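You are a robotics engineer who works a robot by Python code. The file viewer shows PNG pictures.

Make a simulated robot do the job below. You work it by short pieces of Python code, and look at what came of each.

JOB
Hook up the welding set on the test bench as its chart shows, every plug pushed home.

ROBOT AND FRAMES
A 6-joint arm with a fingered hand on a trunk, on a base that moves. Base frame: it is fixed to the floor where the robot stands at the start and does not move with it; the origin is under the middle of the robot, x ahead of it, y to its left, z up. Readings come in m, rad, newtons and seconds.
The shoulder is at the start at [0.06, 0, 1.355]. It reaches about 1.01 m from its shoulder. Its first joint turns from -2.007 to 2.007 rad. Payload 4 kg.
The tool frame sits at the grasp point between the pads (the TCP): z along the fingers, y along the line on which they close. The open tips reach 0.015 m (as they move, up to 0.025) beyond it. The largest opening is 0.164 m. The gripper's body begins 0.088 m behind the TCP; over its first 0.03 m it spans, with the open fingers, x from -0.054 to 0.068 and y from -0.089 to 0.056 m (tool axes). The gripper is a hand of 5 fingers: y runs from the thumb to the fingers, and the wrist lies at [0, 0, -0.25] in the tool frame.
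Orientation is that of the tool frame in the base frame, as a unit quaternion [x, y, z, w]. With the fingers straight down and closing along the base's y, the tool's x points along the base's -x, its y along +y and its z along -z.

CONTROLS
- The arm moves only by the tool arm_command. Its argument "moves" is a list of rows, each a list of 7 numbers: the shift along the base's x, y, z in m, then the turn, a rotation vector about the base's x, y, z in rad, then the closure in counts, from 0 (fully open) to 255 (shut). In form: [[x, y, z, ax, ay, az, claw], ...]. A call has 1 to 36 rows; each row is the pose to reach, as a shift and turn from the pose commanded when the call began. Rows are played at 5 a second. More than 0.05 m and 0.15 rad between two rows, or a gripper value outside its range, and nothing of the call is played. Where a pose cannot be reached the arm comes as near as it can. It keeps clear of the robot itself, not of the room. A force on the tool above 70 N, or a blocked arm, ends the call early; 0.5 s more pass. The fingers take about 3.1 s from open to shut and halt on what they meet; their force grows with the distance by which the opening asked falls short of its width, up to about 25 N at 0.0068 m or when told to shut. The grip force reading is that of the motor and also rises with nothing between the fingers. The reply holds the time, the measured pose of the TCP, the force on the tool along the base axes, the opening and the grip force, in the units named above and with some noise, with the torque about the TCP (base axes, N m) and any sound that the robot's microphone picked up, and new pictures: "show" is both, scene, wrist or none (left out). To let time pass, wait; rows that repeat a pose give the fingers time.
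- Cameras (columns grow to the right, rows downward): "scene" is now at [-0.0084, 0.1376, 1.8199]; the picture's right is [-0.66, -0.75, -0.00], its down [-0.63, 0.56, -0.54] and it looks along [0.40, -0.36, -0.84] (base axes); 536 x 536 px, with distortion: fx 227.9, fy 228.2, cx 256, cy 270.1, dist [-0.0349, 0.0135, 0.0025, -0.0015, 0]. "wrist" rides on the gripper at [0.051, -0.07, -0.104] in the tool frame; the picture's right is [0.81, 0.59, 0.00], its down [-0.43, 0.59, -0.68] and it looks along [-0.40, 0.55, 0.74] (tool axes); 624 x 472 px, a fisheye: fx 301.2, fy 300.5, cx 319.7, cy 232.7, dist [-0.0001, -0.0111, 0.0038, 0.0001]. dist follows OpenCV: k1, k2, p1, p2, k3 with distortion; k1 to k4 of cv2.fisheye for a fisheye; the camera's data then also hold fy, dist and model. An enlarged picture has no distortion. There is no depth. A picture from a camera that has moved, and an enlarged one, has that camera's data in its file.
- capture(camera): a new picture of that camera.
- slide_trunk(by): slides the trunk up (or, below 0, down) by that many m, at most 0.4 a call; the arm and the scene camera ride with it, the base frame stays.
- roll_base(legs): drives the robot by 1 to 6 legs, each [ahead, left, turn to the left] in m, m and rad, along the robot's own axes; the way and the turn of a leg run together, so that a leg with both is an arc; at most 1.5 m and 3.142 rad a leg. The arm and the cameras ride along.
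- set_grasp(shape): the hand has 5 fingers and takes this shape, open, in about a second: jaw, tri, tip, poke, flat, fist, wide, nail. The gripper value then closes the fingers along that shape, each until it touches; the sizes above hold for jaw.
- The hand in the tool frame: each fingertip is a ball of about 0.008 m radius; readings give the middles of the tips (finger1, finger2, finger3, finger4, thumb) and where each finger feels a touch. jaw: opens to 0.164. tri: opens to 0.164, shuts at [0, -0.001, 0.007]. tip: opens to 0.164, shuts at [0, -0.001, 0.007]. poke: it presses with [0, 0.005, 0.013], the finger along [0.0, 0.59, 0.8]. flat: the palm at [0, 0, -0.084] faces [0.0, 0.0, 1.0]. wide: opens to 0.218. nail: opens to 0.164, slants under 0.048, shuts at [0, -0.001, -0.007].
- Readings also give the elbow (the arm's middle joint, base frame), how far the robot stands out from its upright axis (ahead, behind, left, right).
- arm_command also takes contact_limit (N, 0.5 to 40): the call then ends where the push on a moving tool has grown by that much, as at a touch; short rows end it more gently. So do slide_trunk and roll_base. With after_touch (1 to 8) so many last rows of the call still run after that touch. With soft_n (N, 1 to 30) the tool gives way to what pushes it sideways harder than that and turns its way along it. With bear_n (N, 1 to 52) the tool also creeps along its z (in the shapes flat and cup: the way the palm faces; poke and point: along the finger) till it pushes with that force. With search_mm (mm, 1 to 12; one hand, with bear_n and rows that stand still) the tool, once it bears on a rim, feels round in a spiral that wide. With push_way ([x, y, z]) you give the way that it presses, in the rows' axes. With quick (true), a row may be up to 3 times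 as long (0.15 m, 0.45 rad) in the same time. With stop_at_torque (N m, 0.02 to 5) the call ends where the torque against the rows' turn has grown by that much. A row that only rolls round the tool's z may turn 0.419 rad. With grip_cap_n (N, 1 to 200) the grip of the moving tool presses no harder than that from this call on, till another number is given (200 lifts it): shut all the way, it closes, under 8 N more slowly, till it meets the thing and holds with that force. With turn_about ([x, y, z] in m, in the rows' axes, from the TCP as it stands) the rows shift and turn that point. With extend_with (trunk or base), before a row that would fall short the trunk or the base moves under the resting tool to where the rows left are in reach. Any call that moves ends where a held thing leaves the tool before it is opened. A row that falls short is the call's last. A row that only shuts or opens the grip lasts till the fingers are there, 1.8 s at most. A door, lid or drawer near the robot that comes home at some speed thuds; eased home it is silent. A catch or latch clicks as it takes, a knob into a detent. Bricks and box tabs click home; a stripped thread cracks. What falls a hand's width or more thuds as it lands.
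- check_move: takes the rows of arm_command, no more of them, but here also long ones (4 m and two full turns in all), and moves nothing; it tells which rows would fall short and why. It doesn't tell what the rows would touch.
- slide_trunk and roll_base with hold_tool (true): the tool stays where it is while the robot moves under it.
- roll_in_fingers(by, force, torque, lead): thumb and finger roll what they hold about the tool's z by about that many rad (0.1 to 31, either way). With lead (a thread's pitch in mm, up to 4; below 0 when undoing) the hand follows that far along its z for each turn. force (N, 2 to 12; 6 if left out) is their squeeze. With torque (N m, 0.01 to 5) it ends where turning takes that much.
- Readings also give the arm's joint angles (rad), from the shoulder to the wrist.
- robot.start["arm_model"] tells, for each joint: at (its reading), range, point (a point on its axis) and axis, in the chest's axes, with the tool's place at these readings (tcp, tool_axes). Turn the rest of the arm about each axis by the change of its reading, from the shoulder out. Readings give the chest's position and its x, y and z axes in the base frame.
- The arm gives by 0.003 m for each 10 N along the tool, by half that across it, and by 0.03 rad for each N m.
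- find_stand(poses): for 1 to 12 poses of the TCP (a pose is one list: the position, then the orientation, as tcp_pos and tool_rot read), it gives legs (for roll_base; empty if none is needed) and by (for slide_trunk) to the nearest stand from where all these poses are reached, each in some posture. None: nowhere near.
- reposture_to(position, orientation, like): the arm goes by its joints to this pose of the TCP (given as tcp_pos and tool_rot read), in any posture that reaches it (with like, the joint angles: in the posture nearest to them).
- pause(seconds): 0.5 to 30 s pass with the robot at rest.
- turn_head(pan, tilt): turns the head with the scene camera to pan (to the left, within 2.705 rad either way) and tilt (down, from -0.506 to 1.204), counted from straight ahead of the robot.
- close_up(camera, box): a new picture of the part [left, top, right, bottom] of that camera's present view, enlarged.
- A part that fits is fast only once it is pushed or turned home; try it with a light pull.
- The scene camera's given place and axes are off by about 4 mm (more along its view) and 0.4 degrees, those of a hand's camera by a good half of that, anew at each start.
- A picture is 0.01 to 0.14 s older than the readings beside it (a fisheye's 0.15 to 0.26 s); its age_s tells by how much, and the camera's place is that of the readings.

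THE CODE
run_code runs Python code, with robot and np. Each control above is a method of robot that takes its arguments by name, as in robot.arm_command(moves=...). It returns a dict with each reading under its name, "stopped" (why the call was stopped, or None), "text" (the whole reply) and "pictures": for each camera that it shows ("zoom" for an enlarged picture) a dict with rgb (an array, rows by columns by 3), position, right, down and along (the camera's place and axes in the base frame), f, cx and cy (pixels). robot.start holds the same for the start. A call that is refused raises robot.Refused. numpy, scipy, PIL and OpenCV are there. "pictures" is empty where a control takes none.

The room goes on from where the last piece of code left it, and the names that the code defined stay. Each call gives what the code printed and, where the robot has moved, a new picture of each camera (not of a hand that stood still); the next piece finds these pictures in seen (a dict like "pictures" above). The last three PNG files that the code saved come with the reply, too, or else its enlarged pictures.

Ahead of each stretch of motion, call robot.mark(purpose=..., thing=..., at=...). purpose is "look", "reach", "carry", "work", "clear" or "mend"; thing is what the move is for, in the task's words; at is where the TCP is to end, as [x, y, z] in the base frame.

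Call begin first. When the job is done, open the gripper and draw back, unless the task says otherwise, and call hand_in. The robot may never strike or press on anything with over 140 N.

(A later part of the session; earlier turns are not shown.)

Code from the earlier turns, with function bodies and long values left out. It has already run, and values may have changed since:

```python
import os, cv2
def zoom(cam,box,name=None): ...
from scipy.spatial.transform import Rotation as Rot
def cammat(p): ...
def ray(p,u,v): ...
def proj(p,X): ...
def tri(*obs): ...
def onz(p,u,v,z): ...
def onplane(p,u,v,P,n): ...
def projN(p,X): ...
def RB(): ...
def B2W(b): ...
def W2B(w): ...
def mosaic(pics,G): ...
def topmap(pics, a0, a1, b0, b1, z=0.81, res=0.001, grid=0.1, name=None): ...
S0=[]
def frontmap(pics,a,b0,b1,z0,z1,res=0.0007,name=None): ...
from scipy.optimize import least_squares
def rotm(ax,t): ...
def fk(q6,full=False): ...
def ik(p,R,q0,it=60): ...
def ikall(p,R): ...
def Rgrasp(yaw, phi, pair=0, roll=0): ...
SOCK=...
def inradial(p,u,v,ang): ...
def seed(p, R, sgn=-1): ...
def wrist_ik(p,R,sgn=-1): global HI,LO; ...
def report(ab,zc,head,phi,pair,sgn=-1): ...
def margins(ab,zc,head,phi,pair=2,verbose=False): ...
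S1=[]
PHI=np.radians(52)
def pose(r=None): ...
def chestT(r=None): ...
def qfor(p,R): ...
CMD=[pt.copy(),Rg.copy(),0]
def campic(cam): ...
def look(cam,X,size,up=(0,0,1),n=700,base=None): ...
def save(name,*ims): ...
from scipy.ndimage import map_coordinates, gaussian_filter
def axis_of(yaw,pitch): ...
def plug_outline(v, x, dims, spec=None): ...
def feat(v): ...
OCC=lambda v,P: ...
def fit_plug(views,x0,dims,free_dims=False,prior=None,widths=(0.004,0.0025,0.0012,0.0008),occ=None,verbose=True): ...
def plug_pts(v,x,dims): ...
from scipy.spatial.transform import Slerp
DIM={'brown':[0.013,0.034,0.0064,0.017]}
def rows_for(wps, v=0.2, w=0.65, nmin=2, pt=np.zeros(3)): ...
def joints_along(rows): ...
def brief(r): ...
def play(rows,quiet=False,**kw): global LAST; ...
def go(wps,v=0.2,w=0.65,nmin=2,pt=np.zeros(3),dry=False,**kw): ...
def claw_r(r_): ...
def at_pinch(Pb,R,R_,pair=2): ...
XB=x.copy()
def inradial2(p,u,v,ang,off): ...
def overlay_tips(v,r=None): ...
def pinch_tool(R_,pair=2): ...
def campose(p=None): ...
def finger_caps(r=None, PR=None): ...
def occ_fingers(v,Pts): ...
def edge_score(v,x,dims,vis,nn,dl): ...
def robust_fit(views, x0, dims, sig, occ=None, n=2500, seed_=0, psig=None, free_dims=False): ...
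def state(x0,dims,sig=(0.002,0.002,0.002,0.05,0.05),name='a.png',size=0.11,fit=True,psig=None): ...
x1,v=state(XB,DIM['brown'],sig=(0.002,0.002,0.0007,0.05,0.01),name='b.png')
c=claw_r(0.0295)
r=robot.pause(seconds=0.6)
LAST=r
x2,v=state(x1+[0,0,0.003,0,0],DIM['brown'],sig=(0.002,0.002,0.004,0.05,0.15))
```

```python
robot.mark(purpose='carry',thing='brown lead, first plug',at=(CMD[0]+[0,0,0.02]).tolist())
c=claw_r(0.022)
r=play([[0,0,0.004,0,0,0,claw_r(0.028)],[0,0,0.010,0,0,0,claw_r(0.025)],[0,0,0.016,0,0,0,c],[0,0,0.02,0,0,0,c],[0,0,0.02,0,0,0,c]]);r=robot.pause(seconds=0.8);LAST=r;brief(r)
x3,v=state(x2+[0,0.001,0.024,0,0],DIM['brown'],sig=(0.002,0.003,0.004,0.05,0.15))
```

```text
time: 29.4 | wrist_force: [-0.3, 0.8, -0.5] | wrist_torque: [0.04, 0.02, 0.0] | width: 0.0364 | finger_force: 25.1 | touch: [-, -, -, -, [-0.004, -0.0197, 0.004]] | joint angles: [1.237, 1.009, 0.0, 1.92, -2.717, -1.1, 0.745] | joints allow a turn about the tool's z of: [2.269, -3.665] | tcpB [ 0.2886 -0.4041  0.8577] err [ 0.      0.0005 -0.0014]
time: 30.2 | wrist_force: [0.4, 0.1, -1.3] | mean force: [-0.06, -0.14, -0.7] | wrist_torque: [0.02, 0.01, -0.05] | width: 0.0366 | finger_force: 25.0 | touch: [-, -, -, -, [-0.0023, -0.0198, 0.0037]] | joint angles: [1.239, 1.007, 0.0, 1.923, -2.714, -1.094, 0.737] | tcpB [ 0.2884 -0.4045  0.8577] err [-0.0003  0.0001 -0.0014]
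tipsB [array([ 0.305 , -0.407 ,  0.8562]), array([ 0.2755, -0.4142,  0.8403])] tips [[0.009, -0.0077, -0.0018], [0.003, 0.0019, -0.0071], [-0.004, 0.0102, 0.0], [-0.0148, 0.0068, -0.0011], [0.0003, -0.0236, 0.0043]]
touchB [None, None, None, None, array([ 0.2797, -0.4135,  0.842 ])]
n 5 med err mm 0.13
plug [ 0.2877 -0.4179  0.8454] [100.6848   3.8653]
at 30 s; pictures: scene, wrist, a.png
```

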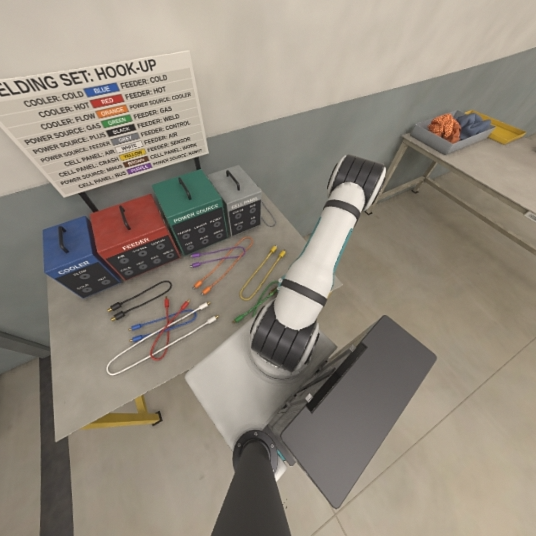

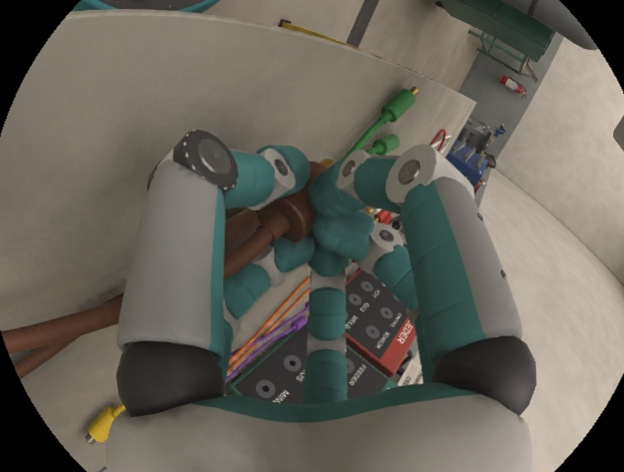

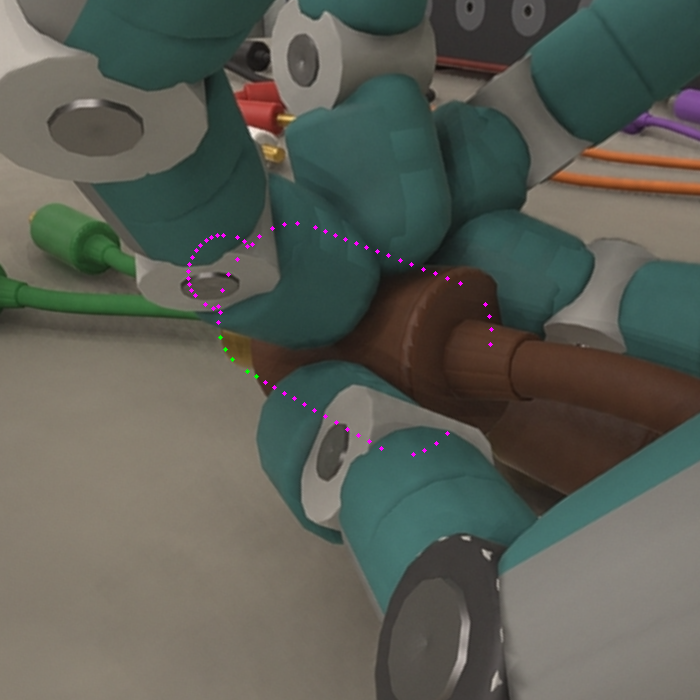

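```python
v=look('wrist',B2W([0.289,-0.405,0.842]),0.075,n=900);v['tool']=campose();v['caps']=[(a,b,r_*0.85) for a,b,r_ in finger_caps()]
im=v['rgb'].astype(float);v2=dict(v);v2['rgb']=np.clip((im/255)**0.7*255,0,255).astype(np.uint8);save('a.png',v2)
```

```text
at 30 s; pictures: a.png
```

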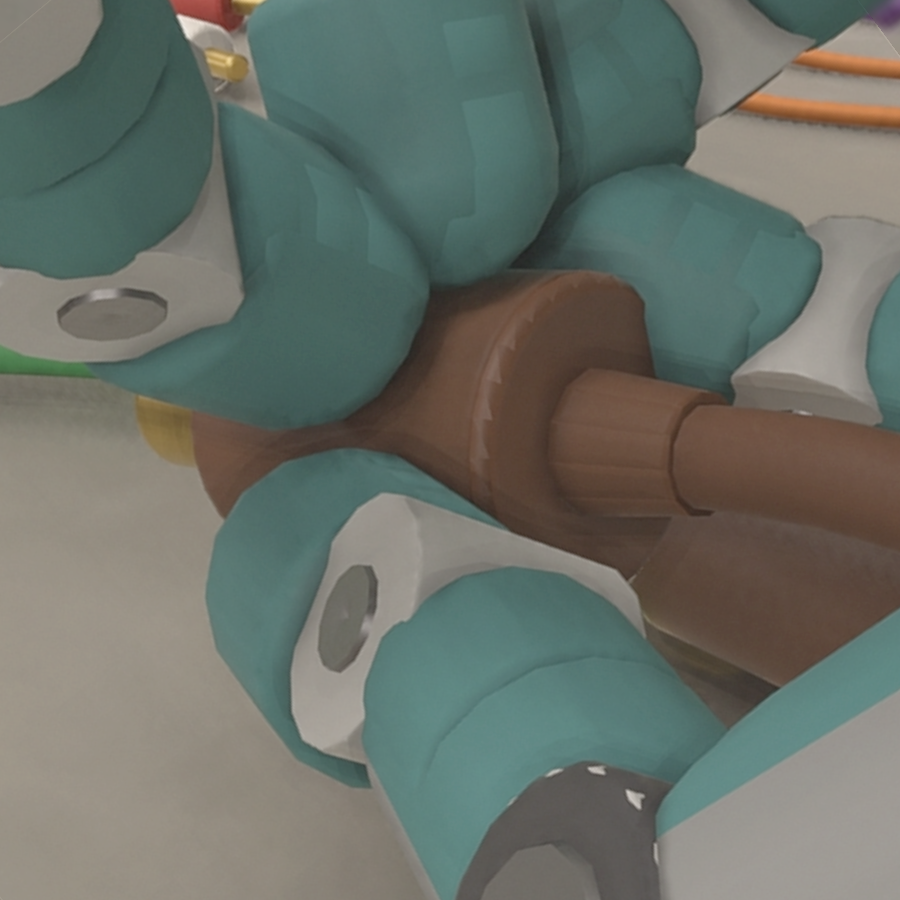

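```python
def fit_pts(obs,x0,dims,psig=(0.01,0.01,0.01,0.5,0.5)):
    # obs: list of (view, kind, [(u,v),...]); kind: ('c',s,r) circle at axial s radius r, or ('s',r) side outline
    x0=np.array(x0,float);t=np.linspace(0,2*np.pi,721)
    def circ(x,s,r_):
        f=axis_of(x[3],x[4]);e1=np.cross(f,[0,0,1]);e1/=np.linalg.norm(e1);e2=np.cross(f,e1)
        return B2W(x[:3])+s*f+r_*(np.cos(t)[:,None]*e1+np.sin(t)[:,None]*e2)
    def res(x):
        out=[];f=axis_of(x[3],x[4]);C=B2W(x[:3])
        for v,k,pts in obs:
            sc=v['f']/np.linalg.norm(C-v['position'])
            if k[0]=='c':
                uv=np.stack(projN(v,circ(x,k[1],k[2])),-1)
                for p in pts:
                    j=min(np.argmin(np.linalg.norm(uv-p,axis=1)),719);d=uv[j+1]-uv[j];out.append((d[0]*(p[1]-uv[j,1])-d[1]*(p[0]-uv[j,0]))/np.linalg.norm(d)/sc/0.0002)
            elif k[0]=='p':
                for p in pts:out+=list((proj(v,C+k[1]*f)-p)/sc/0.0003)
            else:
                for p in pts:
                    o,d=ray(v,*p);n=np.cross(d,f);out.append((abs((C-o)@n)/np.linalg.norm(n)-k[1])/0.0002)
        return np.r_[out,(x-x0)/np.array(psig)]
    s=least_squares(res,x0,x_scale=[1e-3]*3+[.03,.03],loss='soft_l1');print('rms',np.sqrt(np.mean(s.fun**2)),'sd',np.sqrt(np.diag(np.linalg.inv(s.jac.T@s.jac))))
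    return s.x
def draw_plug(v,x,dims,im=None):
    im=(v['rgb'] if im is None else im).copy();R_,L,Rp,Lp=dims;t=np.linspace(0,2*np.pi,60);f=axis_of(x[3],x[4]);e1=np.cross(f,[0,0,1]);e1/=np.linalg.norm(e1);e2=np.cross(f,e1)
    for s,r_ in[(0,R_),(L,R_),(L,Rp),(L+Lp,Rp)]:
        uv=np.stack(projN(v,B2W(x[:3])+s*f+r_*(np.cos(t)[:,None]*e1+np.sin(t)[:,None]*e2)),-1)
        cv2.polylines(im,[np.round(uv*8).astype(np.int32)],True,(0,255,0),1,cv2.LINE_AA,3)
    return im
obs=[(v,('c',0.0003,0.0127),[(585,272),(520,305),(484,380),(476,450),(492,510),(640,298),(653,360)]),(v,('c',0.0337,0.0127),[(193,420),(203,475),(220,513)]),(v,('s',0.013),[(445,288),(515,271)]),(v,('c',0.0505,0.006),[(137,402),(148,438),(176,462)])]
x3=fit_pts(obs,np.r_[0.29,-0.42,0.85,np.radians(98),-0.3],DIM['brown']);print(x3[:3],np.degrees(x3[3:]))
P,R=campose();print('in tool',R.T@(B2W(x3[:3])-P),R.T@axis_of(x3[3],x3[4]))
save('a.png',draw_plug(v2,x3,DIM['brown']))
```

```text
rms 2.0208328959345705 sd [0.0012 0.0017 0.0008 0.0139 0.0064]
[ 0.296  -0.4137  0.845 ] [102.8275 -12.8629]
in tool [-0.0145 -0.009   0.001 ] [0.3756 0.2459 0.8936]
at 30 s; pictures: a.png
```

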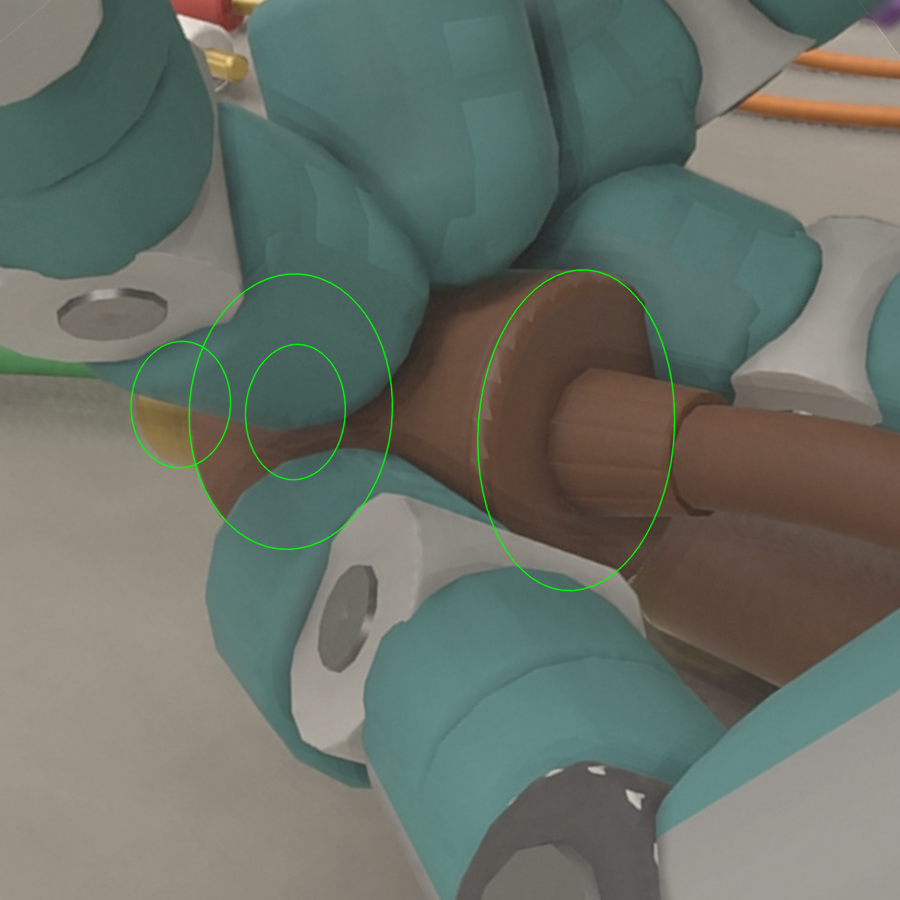

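```python
obs[0]=(v,('c',0.0003,0.0127),[(585,272),(520,305),(484,380),(476,450),(492,510),(625,283)])
x3=fit_pts(obs,np.r_[0.29,-0.42,0.85,np.radians(98),-0.3],DIM['brown']);print(x3[:3],np.degrees(x3[3:]))
P,R=campose()
def hold_from(x,PR=None):
    P,R=PR or campose();return R.T@(B2W(x[:3])-P),R.T@axis_of(x[3],x[4])
def x_from(H,PR=None):
    P,R=PR or campose();f=W2B(R@H[1]);return np.r_[W2B(P+R@H[0]),np.arctan2(f[1],f[0]),np.arcsin(f[2])]
def R_for(H,fB_=(1,0,0),roll=0,pair=2):
    ft=H[1];ang=np.radians(90+72*pair);ut=-np.array([np.cos(ang),np.sin(ang),0])*np.sin(PHI)-np.array([0,0,1])*np.cos(PHI)
    ut=ut-ft*(ut@ft);ut/=np.linalg.norm(ut)
    f=B2W(fB_);f/=np.linalg.norm(f);u=np.array([0,0,1.])-f*f[2];u/=np.linalg.norm(u)
    return rotm(f,roll)@np.array([f,np.cross(u,f),u]).T@np.array([ft,np.cross(ut,ft),ut])
def tip_t(H,dims):return H[0]+(dims[1]+dims[3])*H[1]
H=hold_from(x3);print(H)
A_PANEL=0.717
def sock(n):return np.array([A_PANEL,SOCK[n][0],SOCK[n][1]])
Ri=R_for(H);tt=tip_t(H,DIM['brown']);S=sock('ps_minus')
Rm=Slerp([0,1],Rot.from_matrix([CMD[1],Ri]))
tip0=W2B(CMD[0]+CMD[1]@tt);cl=CMD[2]
def wp(tipB,R):return (B2W(tipB)-R@tt,R,cl)
wps=[wp(tip0+[0.01,0.005,0.045],Rm(0.08).as_matrix()),wp([0.50,-0.33,0.91],Rm(0.6).as_matrix()),wp(S+[-0.08,0,0.02],Rm(0.97).as_matrix()),wp(S+[-0.03,0,0],Ri)]
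go(wps,pt=tt,dry=True)
robot.mark(purpose='carry',thing='brown plug to POWER SOURCE: MINUS',at=wps[-1][0].tolist())
r=go(wps,pt=tt);print(r['fingertips'])
```

```text
rms 1.8977977399171393 sd [0.0012 0.0016 0.0007 0.0136 0.0074]
[ 0.2941 -0.4163  0.8462] [101.7116 -13.0099]
(array([-0.0132, -0.0107, -0.0018]), array([0.36  , 0.2564, 0.897 ]))
rows 16 maxerr 9.865103964534721e-06 margins [0.6351 1.1271 0.1921 0.1709 0.1592 2.2494] min|q6| 1.0365851759683429 end [ 0.3692  1.068   2.1043 -0.026  -1.1612  0.6627]
time: 34.3 | wrist_force: [-0.5, 0.0, 0.5] | wrist_torque: [0.0, -0.02, 0.05] | width: 0.036 | finger_force: 24.7 | touch: [-, -, -, -, [-0.0026, -0.0193, 0.0046]] | joint angles: [0.37, 1.072, 0.0, 2.108, -0.028, -1.169, 0.663] | joints allow a turn about the tool's z of: [2.269, -3.665] | tcpB [ 0.6436 -0.3032  0.8671] err [-0.0008  0.0033 -0.0011]
[[0.0081, -0.0066, -0.0025], [0.0019, 0.0024, -0.0072], [-0.004, 0.0102, 0.0], [-0.0148, 0.0068, -0.0011], [0.0004, -0.0232, 0.0037]]
at 34 s; pictures: scene, wrist
```

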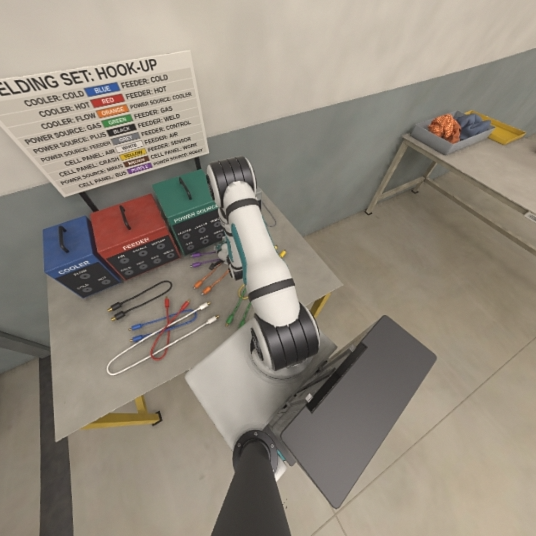

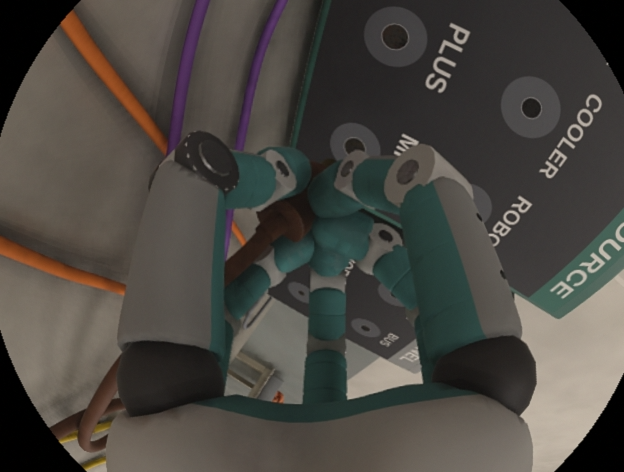

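```python
def settle(t=0.5):
    global LAST
    LAST=robot.pause(seconds=t);brief(LAST);P,R=campose();print('campose-CMD',W2B(P-CMD[0]),Rot.from_matrix(R@CMD[1].T).as_rotvec())
settle()
def bright(im,g=0.7):return np.clip((im/255.)**g*255,0,255).astype(np.uint8)
xh=x_from(H);print(xh[:3],np.degrees(xh[3:]))
v=look('wrist',B2W(xh[:3]+[0.035,0,0]),0.10,n=900);vs=look('scene',B2W(xh[:3]+[0.035,0,0]),0.25,n=600)
save('a.png',bright(draw_plug(v,xh,DIM['brown'])),bright(draw_plug(vs,xh,DIM['brown'])))
```

```text
time: 34.8 | wrist_force: [-0.1, 0.1, -0.7] | mean force: [-0.6, -0.12, -0.56] | wrist_torque: [0.05, 0.04, 0.05] | width: 0.036 | finger_force: 25.1 | touch: [-, -, -, -, [-0.0026, -0.0183, 0.0041]] | joint angles: [0.37, 1.072, 0.0, 2.108, -0.028, -1.169, 0.663] | tcpB [ 0.6437 -0.3032  0.8671] err [-0.0007  0.0033 -0.0011]
campose-CMD [-0.0035  0.0006 -0.001 ] [-0.0049  0.0009 -0.0028]
[ 0.6324 -0.3085  0.853 ] [-0.1625  0.0125]
at 35 s; pictures: scene, wrist, a.png
```

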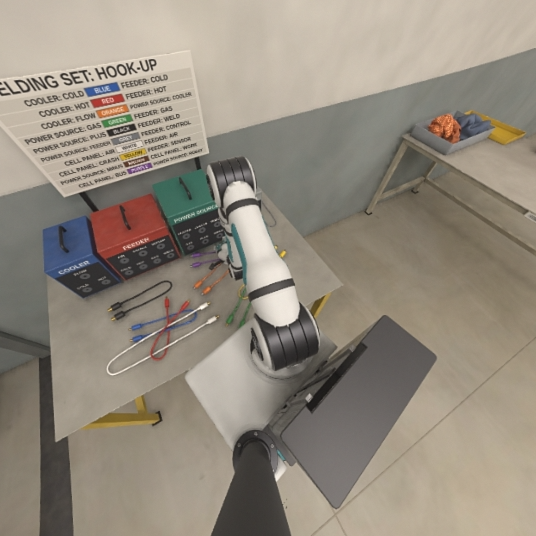

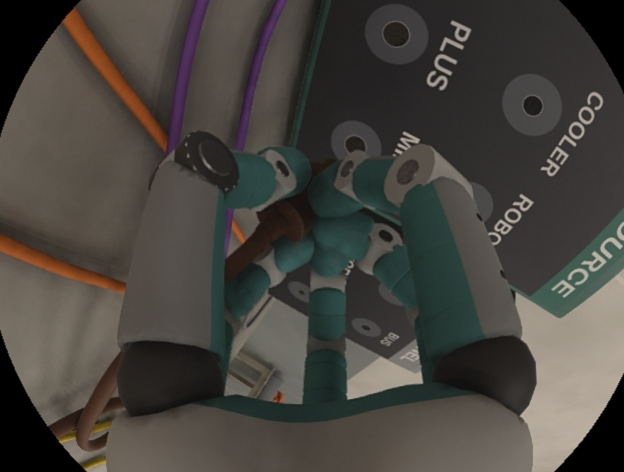

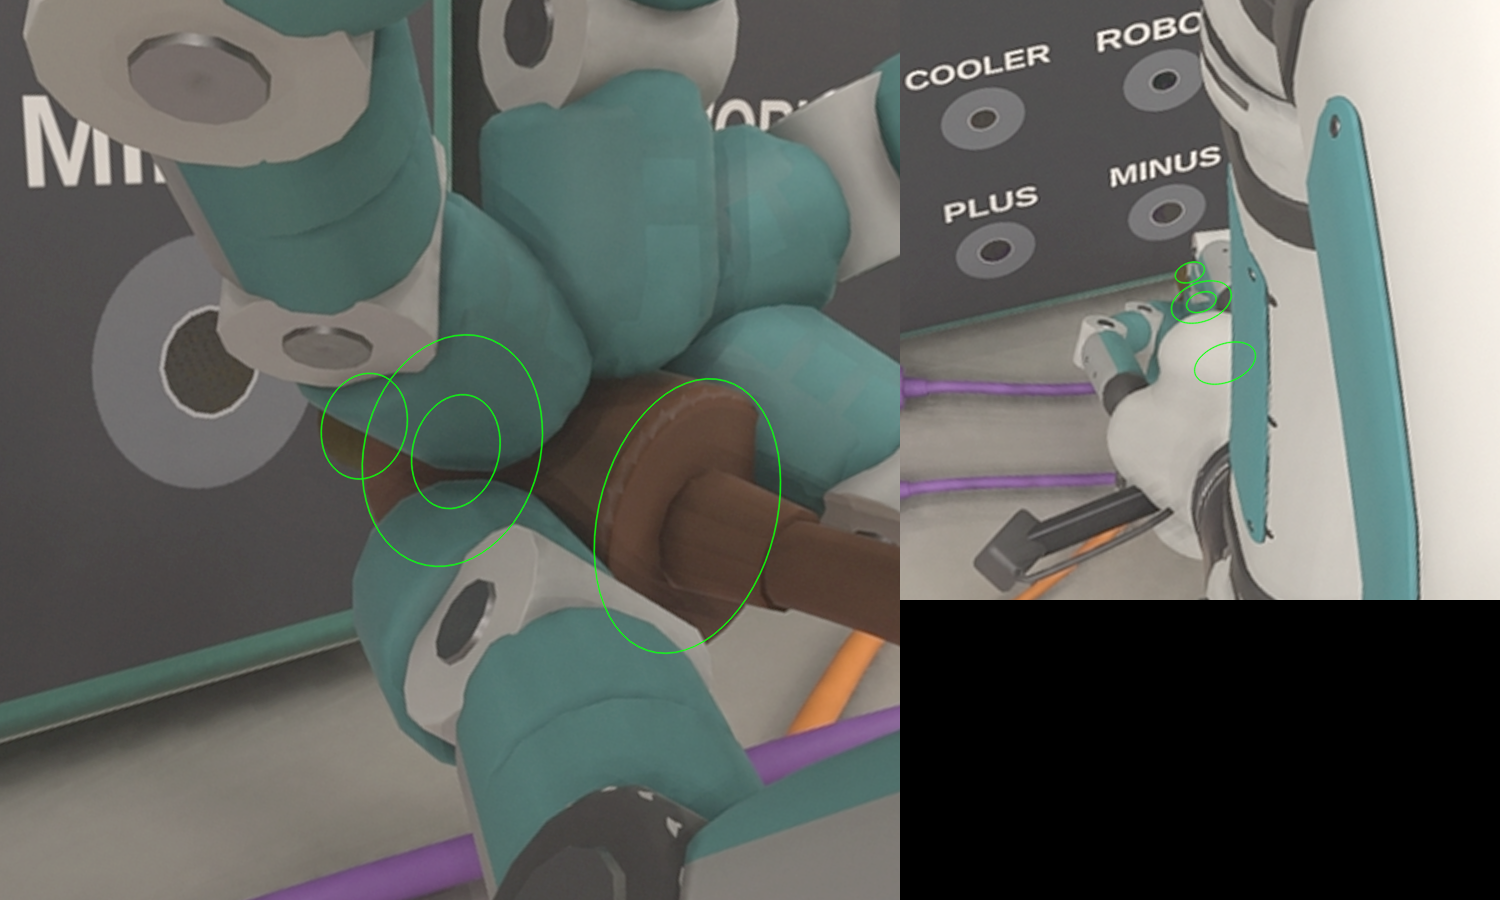

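```python
TT=np.linspace(0,2*np.pi,72,endpoint=False)
def ring_pts(c,r_):return B2W(np.c_[np.full(len(TT),c[0]),c[1]+r_*np.cos(TT),c[2]+r_*np.sin(TT)])
def ring_edges(v,c,r_,wm):
    uv=np.stack(projN(v,ring_pts(c,r_)),-1);tg=np.roll(uv,-1,0)-np.roll(uv,1,0);nn=np.c_[-tg[:,1],tg[:,0]];nn/=np.linalg.norm(nn,axis=1)[:,None]
    nn*=np.sign(((uv-uv.mean(0))*nn).sum(1))[:,None];sc=v['f']/np.linalg.norm(B2W(c)-v['position']);wp=max(wm*sc,3);dl=max(1.5,0.0005*sc)
    T=np.arange(-wp,wp+.01,0.25);pts=uv[:,None]+T[None,:,None]*nn[:,None];F=feat(v)
    def smp(q):return np.stack([map_coordinates(F[...,k],[q[...,1],q[...,0]],order=1,mode='constant') for k in range(3)],-1)
    I,O=smp(pts-dl*nn[:,None]),smp(pts+dl*nn[:,None]);I2,O2=smp(pts-2.2*dl*nn[:,None]),smp(pts+2.2*dl*nn[:,None])
    g=(I[...,0]-O[...,0])*(np.linalg.norm(I2[...,1:],axis=-1)<8)*(np.linalg.norm(O2[...,1:],axis=-1)<8)*(I2[...,0]<38)*(O2[...,0]<24)*(O2[...,0]>4)*(I2[...,0]-O2[...,0]<17)
    j=np.argmax(g,1);i=np.arange(len(j));ok=(g[i,j]>3)&(j>0)&(j<len(T)-1)
    w_=np.clip(g-0.6*g[i,j][:,None],0,None)*(np.abs(T[None]-T[j][:,None])<2.5*dl);t=(w_*T).sum(1)/(w_.sum(1)+1e-9)
    return uv+t[:,None]*nn,nn,ok,sc
RR=0.017
def fit_rings(vc,d0=(0,0,0),free_r=False,fix=None,widths=(0.006,0.003,0.0012),psig=0.004):
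    # vc: list of (view, centre) ; one shift for all
    z=np.r_[d0,RR].astype(float)
    for wm in widths:
        E=[ring_edges(v,c+z[:3],z[3],wm) for v,c in vc]
        def res(y):
            out=[]
            for (v,c),(t,nn,ok,sc) in zip(vc,E):
                e=((np.stack(projN(v,ring_pts(c+y[:3],y[3])),-1)-t)*nn).sum(1)[ok]/sc/(wm*0.15);out.append(np.sign(e)*np.sqrt(np.log1p(e*e)))
            return np.r_[np.concatenate(out),(y[:3]-d0)/np.array(fix or[psig]*3),(y[3]-RR)/(1e-2 if free_r else 1e-6)]
        s=least_squares(res,z,x_scale=1e-3);z=s.x
    st=[(int(ok.sum()),round(float(1000*np.median(np.abs(((np.stack(projN(v,ring_pts(c+z[:3],z[3])),-1)-t)*nn).sum(1)[ok]/sc))),2) if ok.any() else None) for (v,c),(t,nn,ok,sc) in zip(vc,E)]
    return z,st
# socket map from the two scene viewpoints
def bestpic(pics,X):
    sc=[]
    for p in pics:
        u=proj(p,X);sc.append(min(u[0],u[1],535-u[0],535-u[1]))
    return pics[int(np.argmax(sc))]
MAP={}
for n in SOCK:
    c=sock(n);o=[]
    for S_ in(S0,S1):
        z,st=fit_rings([(bestpic(S_,B2W(c)),c)],free_r=True,fix=[1e-6,.01,.01],widths=(0.004,0.002));o.append(np.r_[c[1:]+z[1:3],z[3]])
    MAP[n]=o;print(n,o[0],o[1],st)
```

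```text
cool_cold [0.3096 0.8571 0.017 ] [0.309  0.8556 0.017 ] [(72, 0.04)]
cool_hot [0.232  0.8569 0.017 ] [0.2315 0.8555 0.017 ] [(72, 0.03)]
cool_flow [0.2712 0.9368 0.017 ] [0.2705 0.9354 0.017 ] [(72, 0.07)]
f_cold [0.1322 0.8562 0.017 ] [0.1319 0.8553 0.017 ] [(72, 0.03)]
f_hot [0.0683 0.8561 0.017 ] [0.0681 0.8552 0.017 ] [(72, 0.03)]
f_gas [0.0044 0.856  0.017 ] [0.0043 0.8551 0.017 ] [(72, 0.05)]
f_weld [-0.0596  0.8558  0.017 ] [-0.0595  0.855   0.017 ] [(72, 0.03)]
f_air [0.1146 0.9362 0.0171] [0.1143 0.9352 0.017 ] [(72, 0.05)]
f_control [0.0367 0.9361 0.0171] [0.0366 0.9351 0.0171] [(72, 0.04)]
f_sensor [-0.0412  0.9359  0.0171] [-0.0412  0.9351  0.0171] [(72, 0.05)]
ps_gas [-0.1581  0.8556  0.0171] [-0.1578  0.8549  0.0171] [(72, 0.03)]
ps_plus [-0.2337  0.8554  0.0171] [-0.2332  0.8548  0.0171] [(72, 0.04)]
ps_minus [-0.3091  0.856   0.017 ] [-0.3087  0.8546  0.0171] [(72, 0.04)]
ps_feeder [-0.1578  0.9356  0.0171] [-0.1575  0.9349  0.0171] [(72, 0.04)]
ps_cooler [-0.2333  0.9355  0.0171] [-0.2329  0.9348  0.0171] [(72, 0.03)]
ps_robot [-0.3087  0.936   0.017 ] [-0.3083  0.9347  0.0171] [(72, 0.04)]
c_work [-0.42    0.8558  0.017 ] [-0.4195  0.8545  0.0171] [(72, 0.05)]
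c_air [-0.4984  0.8557  0.017 ] [-0.4977  0.8547  0.0171] [(72, 0.04)]
c_crash [-0.4196  0.9359  0.0171] [-0.4191  0.9348  0.0171] [(72, 0.06)]
c_bus [-0.498   0.9359  0.0171] [-0.4973  0.9349  0.0171] [(72, 0.05)]
at 35 s; pictures: none, as the robot has not moved
```

```python
for n in SOCK: SOCK[n]=(float(0.5*(MAP[n][0][0]+MAP[n][1][0])),0.855 if SOCK[n][1]<0.9 else 0.935)
def see_rings(names=None,d0=(0,0,0),verbose=True):
    p=campic('wrist');PR=campose(p);vc=[];used=[]
    for n in names or SOCK:
        c=sock(n);X=B2W(c+d0);u=proj(p,X);d=np.linalg.norm(X-p['position'])
        if d>0.26 or not(25<u[0]<600 and 20<u[1]<390) or np.hypot(u[0]-320,u[1]-233)>300:continue
        v_={'position':p['position'],'tool':PR}
        if occ_fingers(v_,ring_pts(c+d0,RR)).mean()>0.6:continue
        vc.append((look('wrist',X,0.06,n=420,base=p),c));used.append(n)
    z,st=fit_rings(vc,d0)
    if verbose:print('rings shift',z[:3],dict(zip(used,st)))
    return z[:3],vc,used
dS,vc,used=see_rings()
for (v_,c),n in zip(vc,used):print(n,fit_rings([(v_,c)],dS,widths=(0.002,0.001)))
v=look('wrist',B2W(xh[:3]+[0.02,0,0]),0.065,n=1000);v['tool']=campose();save('a.png',bright(v['rgb'],0.55))
```

```text
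rings shift [-0.0028  0.003   0.002 ] {'ps_plus': (72, 0.08), 'ps_minus': (48, 0.13), 'ps_cooler': (72, 0.12)}
ps_plus (array([-0.0037,  0.0032,  0.0022,  0.017 ]), [(72, 0.02)])
ps_minus (array([-0.0041,  0.0037,  0.0022,  0.017 ]), [(48, 0.01)])
ps_cooler (array([-0.0034,  0.0028,  0.0018,  0.017 ]), [(72, 0.01)])
at 35 s; pictures: a.png
```

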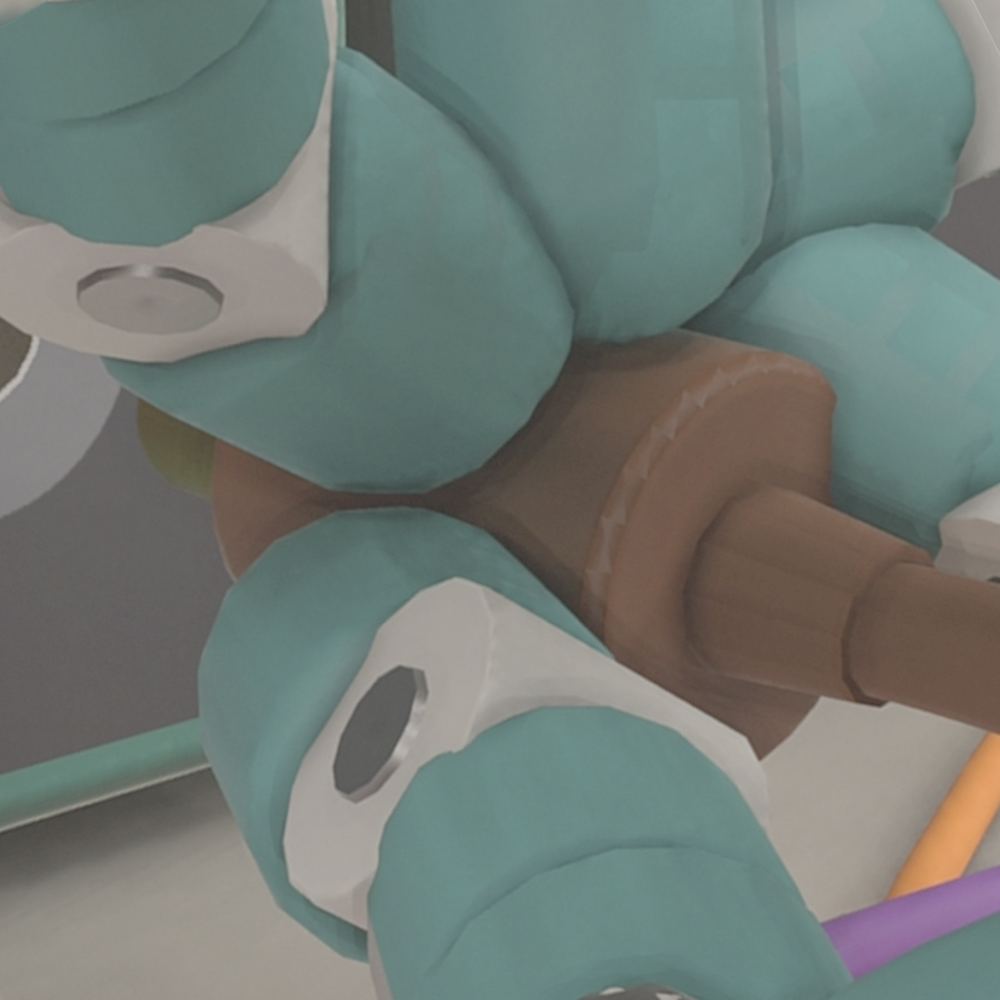

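```python
obs=[(v,('c',0.001,0.013),[(720,362),(660,415),(620,478),(592,545),(583,595)]),(v,('c',0.0003,0.0127),[(815,703),(790,733),(763,757),(812,366)]),
(v,('c',0.0337,0.0127),[(215,447),(213,505),(222,550),(233,578)]),(v,('s',0.013),[(685,331),(735,343)]),(v,('c',0.0507,0.0061),[(137,405),(142,445),(165,476)]),(v,('s',0.0064),[(205,496)])]
x4=fit_pts(obs,xh,DIM['brown']);print(x4[:3],np.degrees(x4[3:]))
H=hold_from(x4);tipB=x4[:3]+0.051*W2B(axis_of(x4[3],x4[4]));print('tip',tipB,'socket',sock('ps_minus')+dS,H)
save('a.png',draw_plug(v,x4,DIM['brown'],bright(v['rgb'],0.55)))
P,R=campose()
for t in LAST['fingertips']:
    d=np.array(t)-H[0];s=d@H[1];print('s %.4f radial %.4f'%(s,np.linalg.norm(d-s*H[1])))
```

```text
rms 0.23977920493157626 sd [0.0004 0.0004 0.0002 0.0051 0.0047]
[ 0.6304 -0.3071  0.8528] [1.0374 2.9761]
tip [ 0.6813 -0.3062  0.8554] socket [ 0.7142 -0.3059  0.857 ] (array([-0.013 , -0.0123, -0.0037]), array([0.4038, 0.2794, 0.8711]))
s 0.0112 radial 0.0188
s 0.0071 radial 0.0200
s 0.0132 radial 0.0207
s 0.0069 radial 0.0181
s 0.0088 radial 0.0166
at 35 s; pictures: a.png
```

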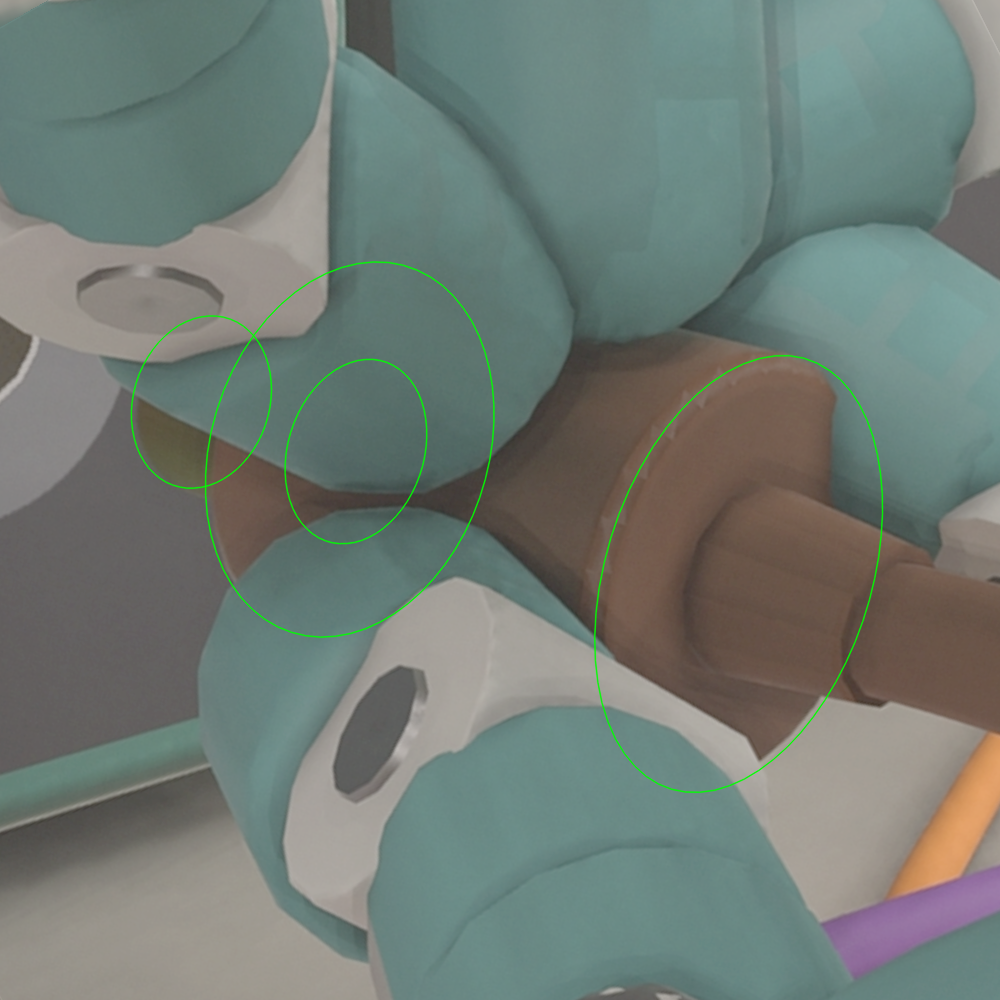

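```python
def sync():
    CMD[0],CMD[1]=campose()
def tipnow(H,dims):
    P,R=campose();return W2B(P+R@tip_t(H,dims))
sync();S=sock('ps_minus')+np.array([-0.0034,0.0033,0.0021]);Ri=R_for(H);tt=tip_t(H,DIM['brown'])
robot.mark(purpose='work',thing='brown plug into POWER SOURCE: MINUS',at=wp(S+[0.017,0,0],Ri)[0].tolist())
go([wp(S+[-0.004,0,0],Ri)],v=0.06,pt=tt,quiet=True)
print(tipnow(H,DIM['brown'])-S)
r=go([wp(S+[0.021,0,0],Ri)],v=0.02,pt=tt,contact_limit=12)
print(tipnow(H,DIM['brown'])-S,W2B(r['wrist_force']),r['fingertips'])
v=look('wrist',B2W(S+[-0.01,0,0]),0.09,n=900);save('a.png',bright(draw_plug(v,x_from(H),DIM['brown']),0.6))
```

```text
[-0.0032 -0.0023 -0.0014]
STOPPED stopped in row 8: the force on the tool changed by as much as was asked; the commanded pose now lies on the row's line, as far along as the tool got
time: 38.2 | wrist_force: [-1.3, 2.2, -0.9] | wrist_torque: [0.03, 0.01, 0.06] | width: 0.036 | finger_force: 25.2 | touch: [-, -, -, -, [-0.0026, -0.0192, 0.0039]] | joint angles: [0.342, 1.038, 0.0, 1.993, 0.017, -0.956, 0.661] | joints allow a turn about the tool's z of: [2.269, -3.665] | stopped in row 8: the force on the tool changed by as much as was asked; the commanded pose now lies on the row's line, as far along as the tool got | tcpB [ 0.6914 -0.3054  0.8709] err [0. 0. 0.]
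[ 0.017  -0.0002 -0.0002] [-1.7399  1.8716 -0.9   ] [[0.0085, -0.0078, -0.0013], [0.0023, 0.0009, -0.0064], [-0.0039, 0.0113, 0.0003], [-0.0148, 0.0068, -0.0011], [0.0004, -0.0232, 0.0037]]
at 39 s; pictures: scene, wrist, a.png
```

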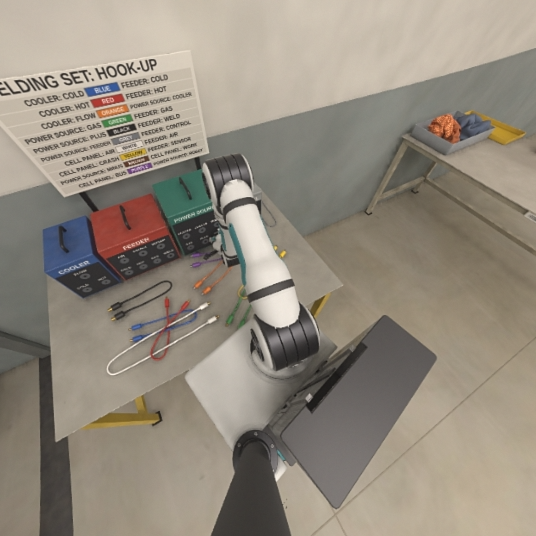

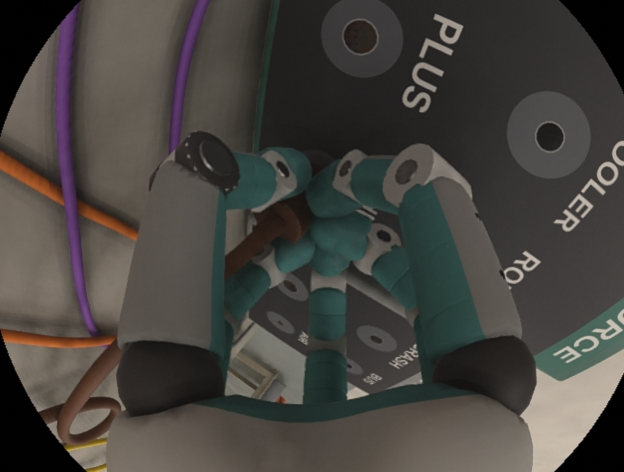

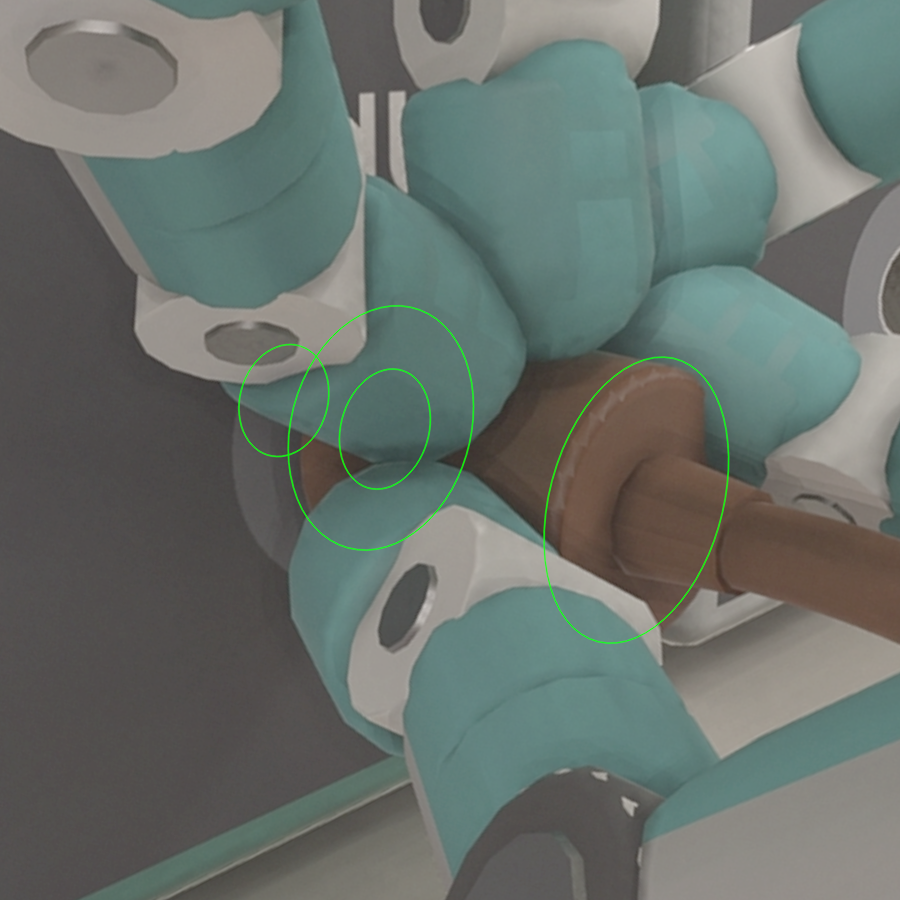

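```python
def fit_held(H,dims,sig=(0.001,0.001,0.001,0.03,0.03),psig=(0.003,0.003,0.003,0.1,0.1),size=0.075,shrink=0.9,name=None,extra=None):
    x0=x_from(H);v=look('wrist',B2W(x0[:3])+0.02*axis_of(x0[3],x0[4]),size,n=800);v['tool']=campose();v['caps']=[(a,b,r_*shrink) for a,b,r_ in finger_caps()]
    x1,_,ims=robust_fit([v],x0,dims,sig,occ=occ_teal,psig=psig,n=1200)
    if name:save(name,bright(ims[0],0.6))
    return x1,v
def occ_teal(v,Pts):
    # hidden if a finger-coloured pixel lies at the point or the capsule core covers it
    uv=np.stack(projN(v,Pts),-1);F=feat(v)
    if 'teal' not in v:
        hsv=cv2.cvtColor(cv2.GaussianBlur(v['rgb'],(0,0),1.5),cv2.COLOR_RGB2HSV)
        m=((hsv[...,0]>72)&(hsv[...,0]<98)&(hsv[...,1]>45)).astype(np.uint8);v['teal']=cv2.erode(m,np.ones((7,7),np.uint8))
    n=v['rgb'].shape[0];ij=np.clip(np.round(uv).astype(int),0,n-1)
    vv=dict(v);vv['caps']=[(a,b,r_*0.8) for a,b,r_ in v['caps']]
    return (v['teal'][ij[:,1],ij[:,0]]>0)|occ_fingers(vv,Pts)
sync();p0=CMD[0].copy()
r=go([(CMD[0]+B2W([0.012,0,0]),CMD[1],cl)],v=0.012,contact_limit=25)
print(tipnow(H,DIM['brown'])-S,W2B(r['wrist_force']),r['fingertips'])
dS2,_,_=see_rings(d0=dS)
x5,v=fit_held(H,DIM['brown'],name='a.png');print(x5[:3]-(sock('ps_minus')+dS2),np.degrees(x5[3:]))
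```

```text
time: 40.8 | wrist_force: [-8.8, 5.7, 3.2] | wrist_torque: [0.06, 0.21, 0.08] | width: 0.0338 | finger_force: 20.6 | touch: [-, -, -, [-0.0173, 0.002, -0.0036], [-0.0041, -0.0158, 0.0041]] | joint angles: [0.339, 1.042, 0.0, 1.972, 0.019, -0.944, 0.663] | joints allow a turn about the tool's z of: [2.269, -3.665] | tcpB [ 0.699  -0.3019  0.8735] err [-0.0038  0.004   0.0023]
[0.0222 0.002  0.0014] [-9.8144  3.6889  3.2   ] [[0.0042, -0.0064, -0.0028], [-0.0039, -0.0019, -0.0125], [0.0007, 0.0089, -0.0004], [-0.012, 0.0071, -0.0019], [-0.0003, -0.0188, 0.0019]]
rings shift [-0.003   0.0047  0.0013] {'ps_plus': (72, 0.07), 'ps_cooler': (72, 0.55), 'c_work': (46, 0.12), 'c_crash': (72, 0.14)}
n 11 med err mm 0.02
[-0.03   -0.0004  0.003 ] [-0.3765  5.5382]
at 41 s; pictures: scene, wrist, a.png
```

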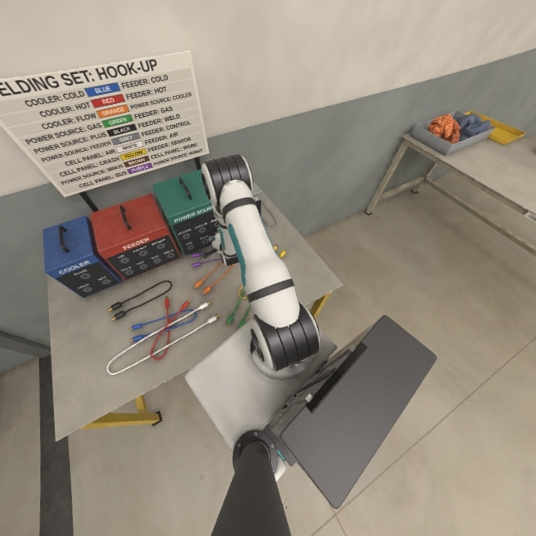

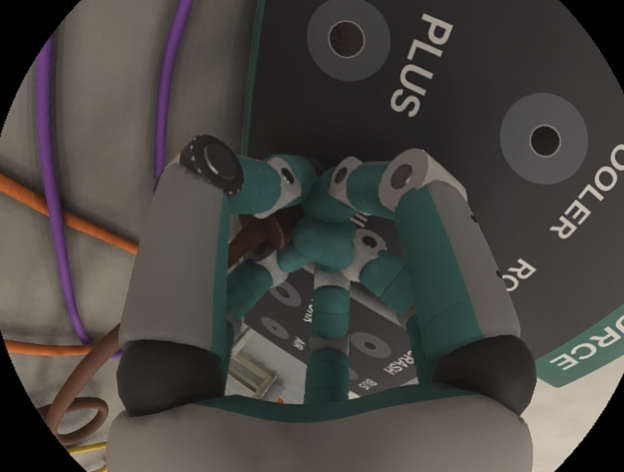

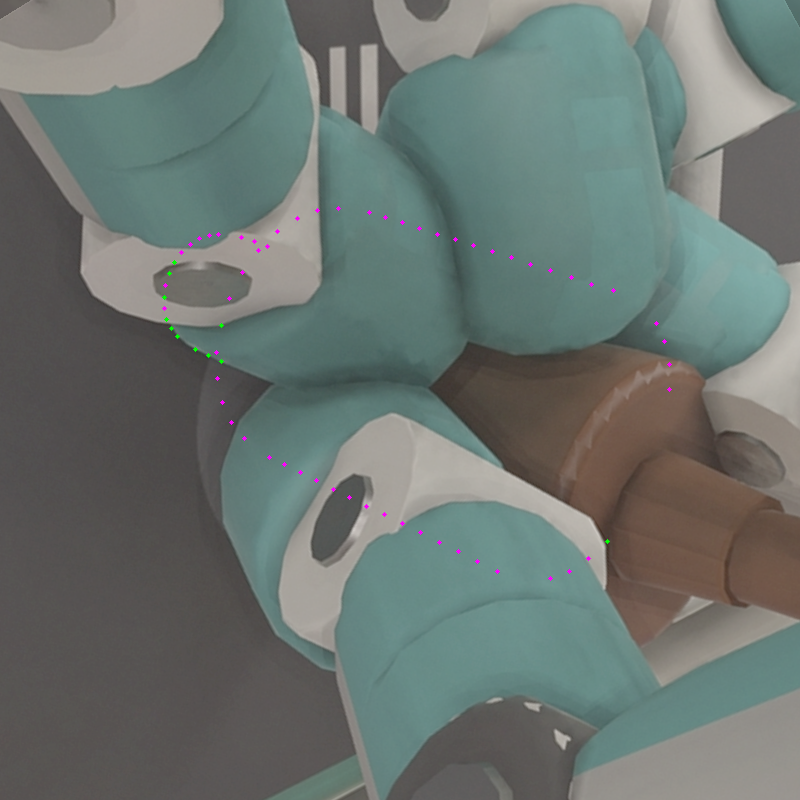

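```python
Sx=sock('ps_minus')+dS2
obs=[(v,('c',0.001,0.013),[(640,367),(600,400),(575,435),(562,470),(558,492)]),(v,('c',0.0003,0.0127),[(688,598),(665,622),(640,643),(695,366)])]
x5=fit_pts(obs,np.r_[Sx+[-0.034,0,0],0,0],DIM['brown'],psig=(0.01,0.001,0.001,0.02,0.02));print(x5[:3]-Sx,np.degrees(x5[3:]))
save('a.png',draw_plug(v,x5,DIM['brown'],bright(v['rgb'],0.55)))
vs=look('scene',B2W(Sx+[-0.02,0,0]),0.2,n=700);save('b.png',bright(vs['rgb']))
```

```text
code33:15: RuntimeWarning: invalid value encountered in scalar divide
  j=min(np.argmin(np.linalg.norm(uv-p,axis=1)),719);d=uv[j+1]-uv[j];out.append((d[0]*(p[1]-uv[j,1])-d[1]*(p[0]-uv[j,0]))/np.linalg.norm(d)/sc/0.0002)
rms 0.9591734874598021 sd [0.0008 0.0013 0.0005 0.0191 0.0187]
[-0.0372 -0.0008 -0.0014] [0.7503 2.1491]
at 41 s; pictures: a.png, b.png
```

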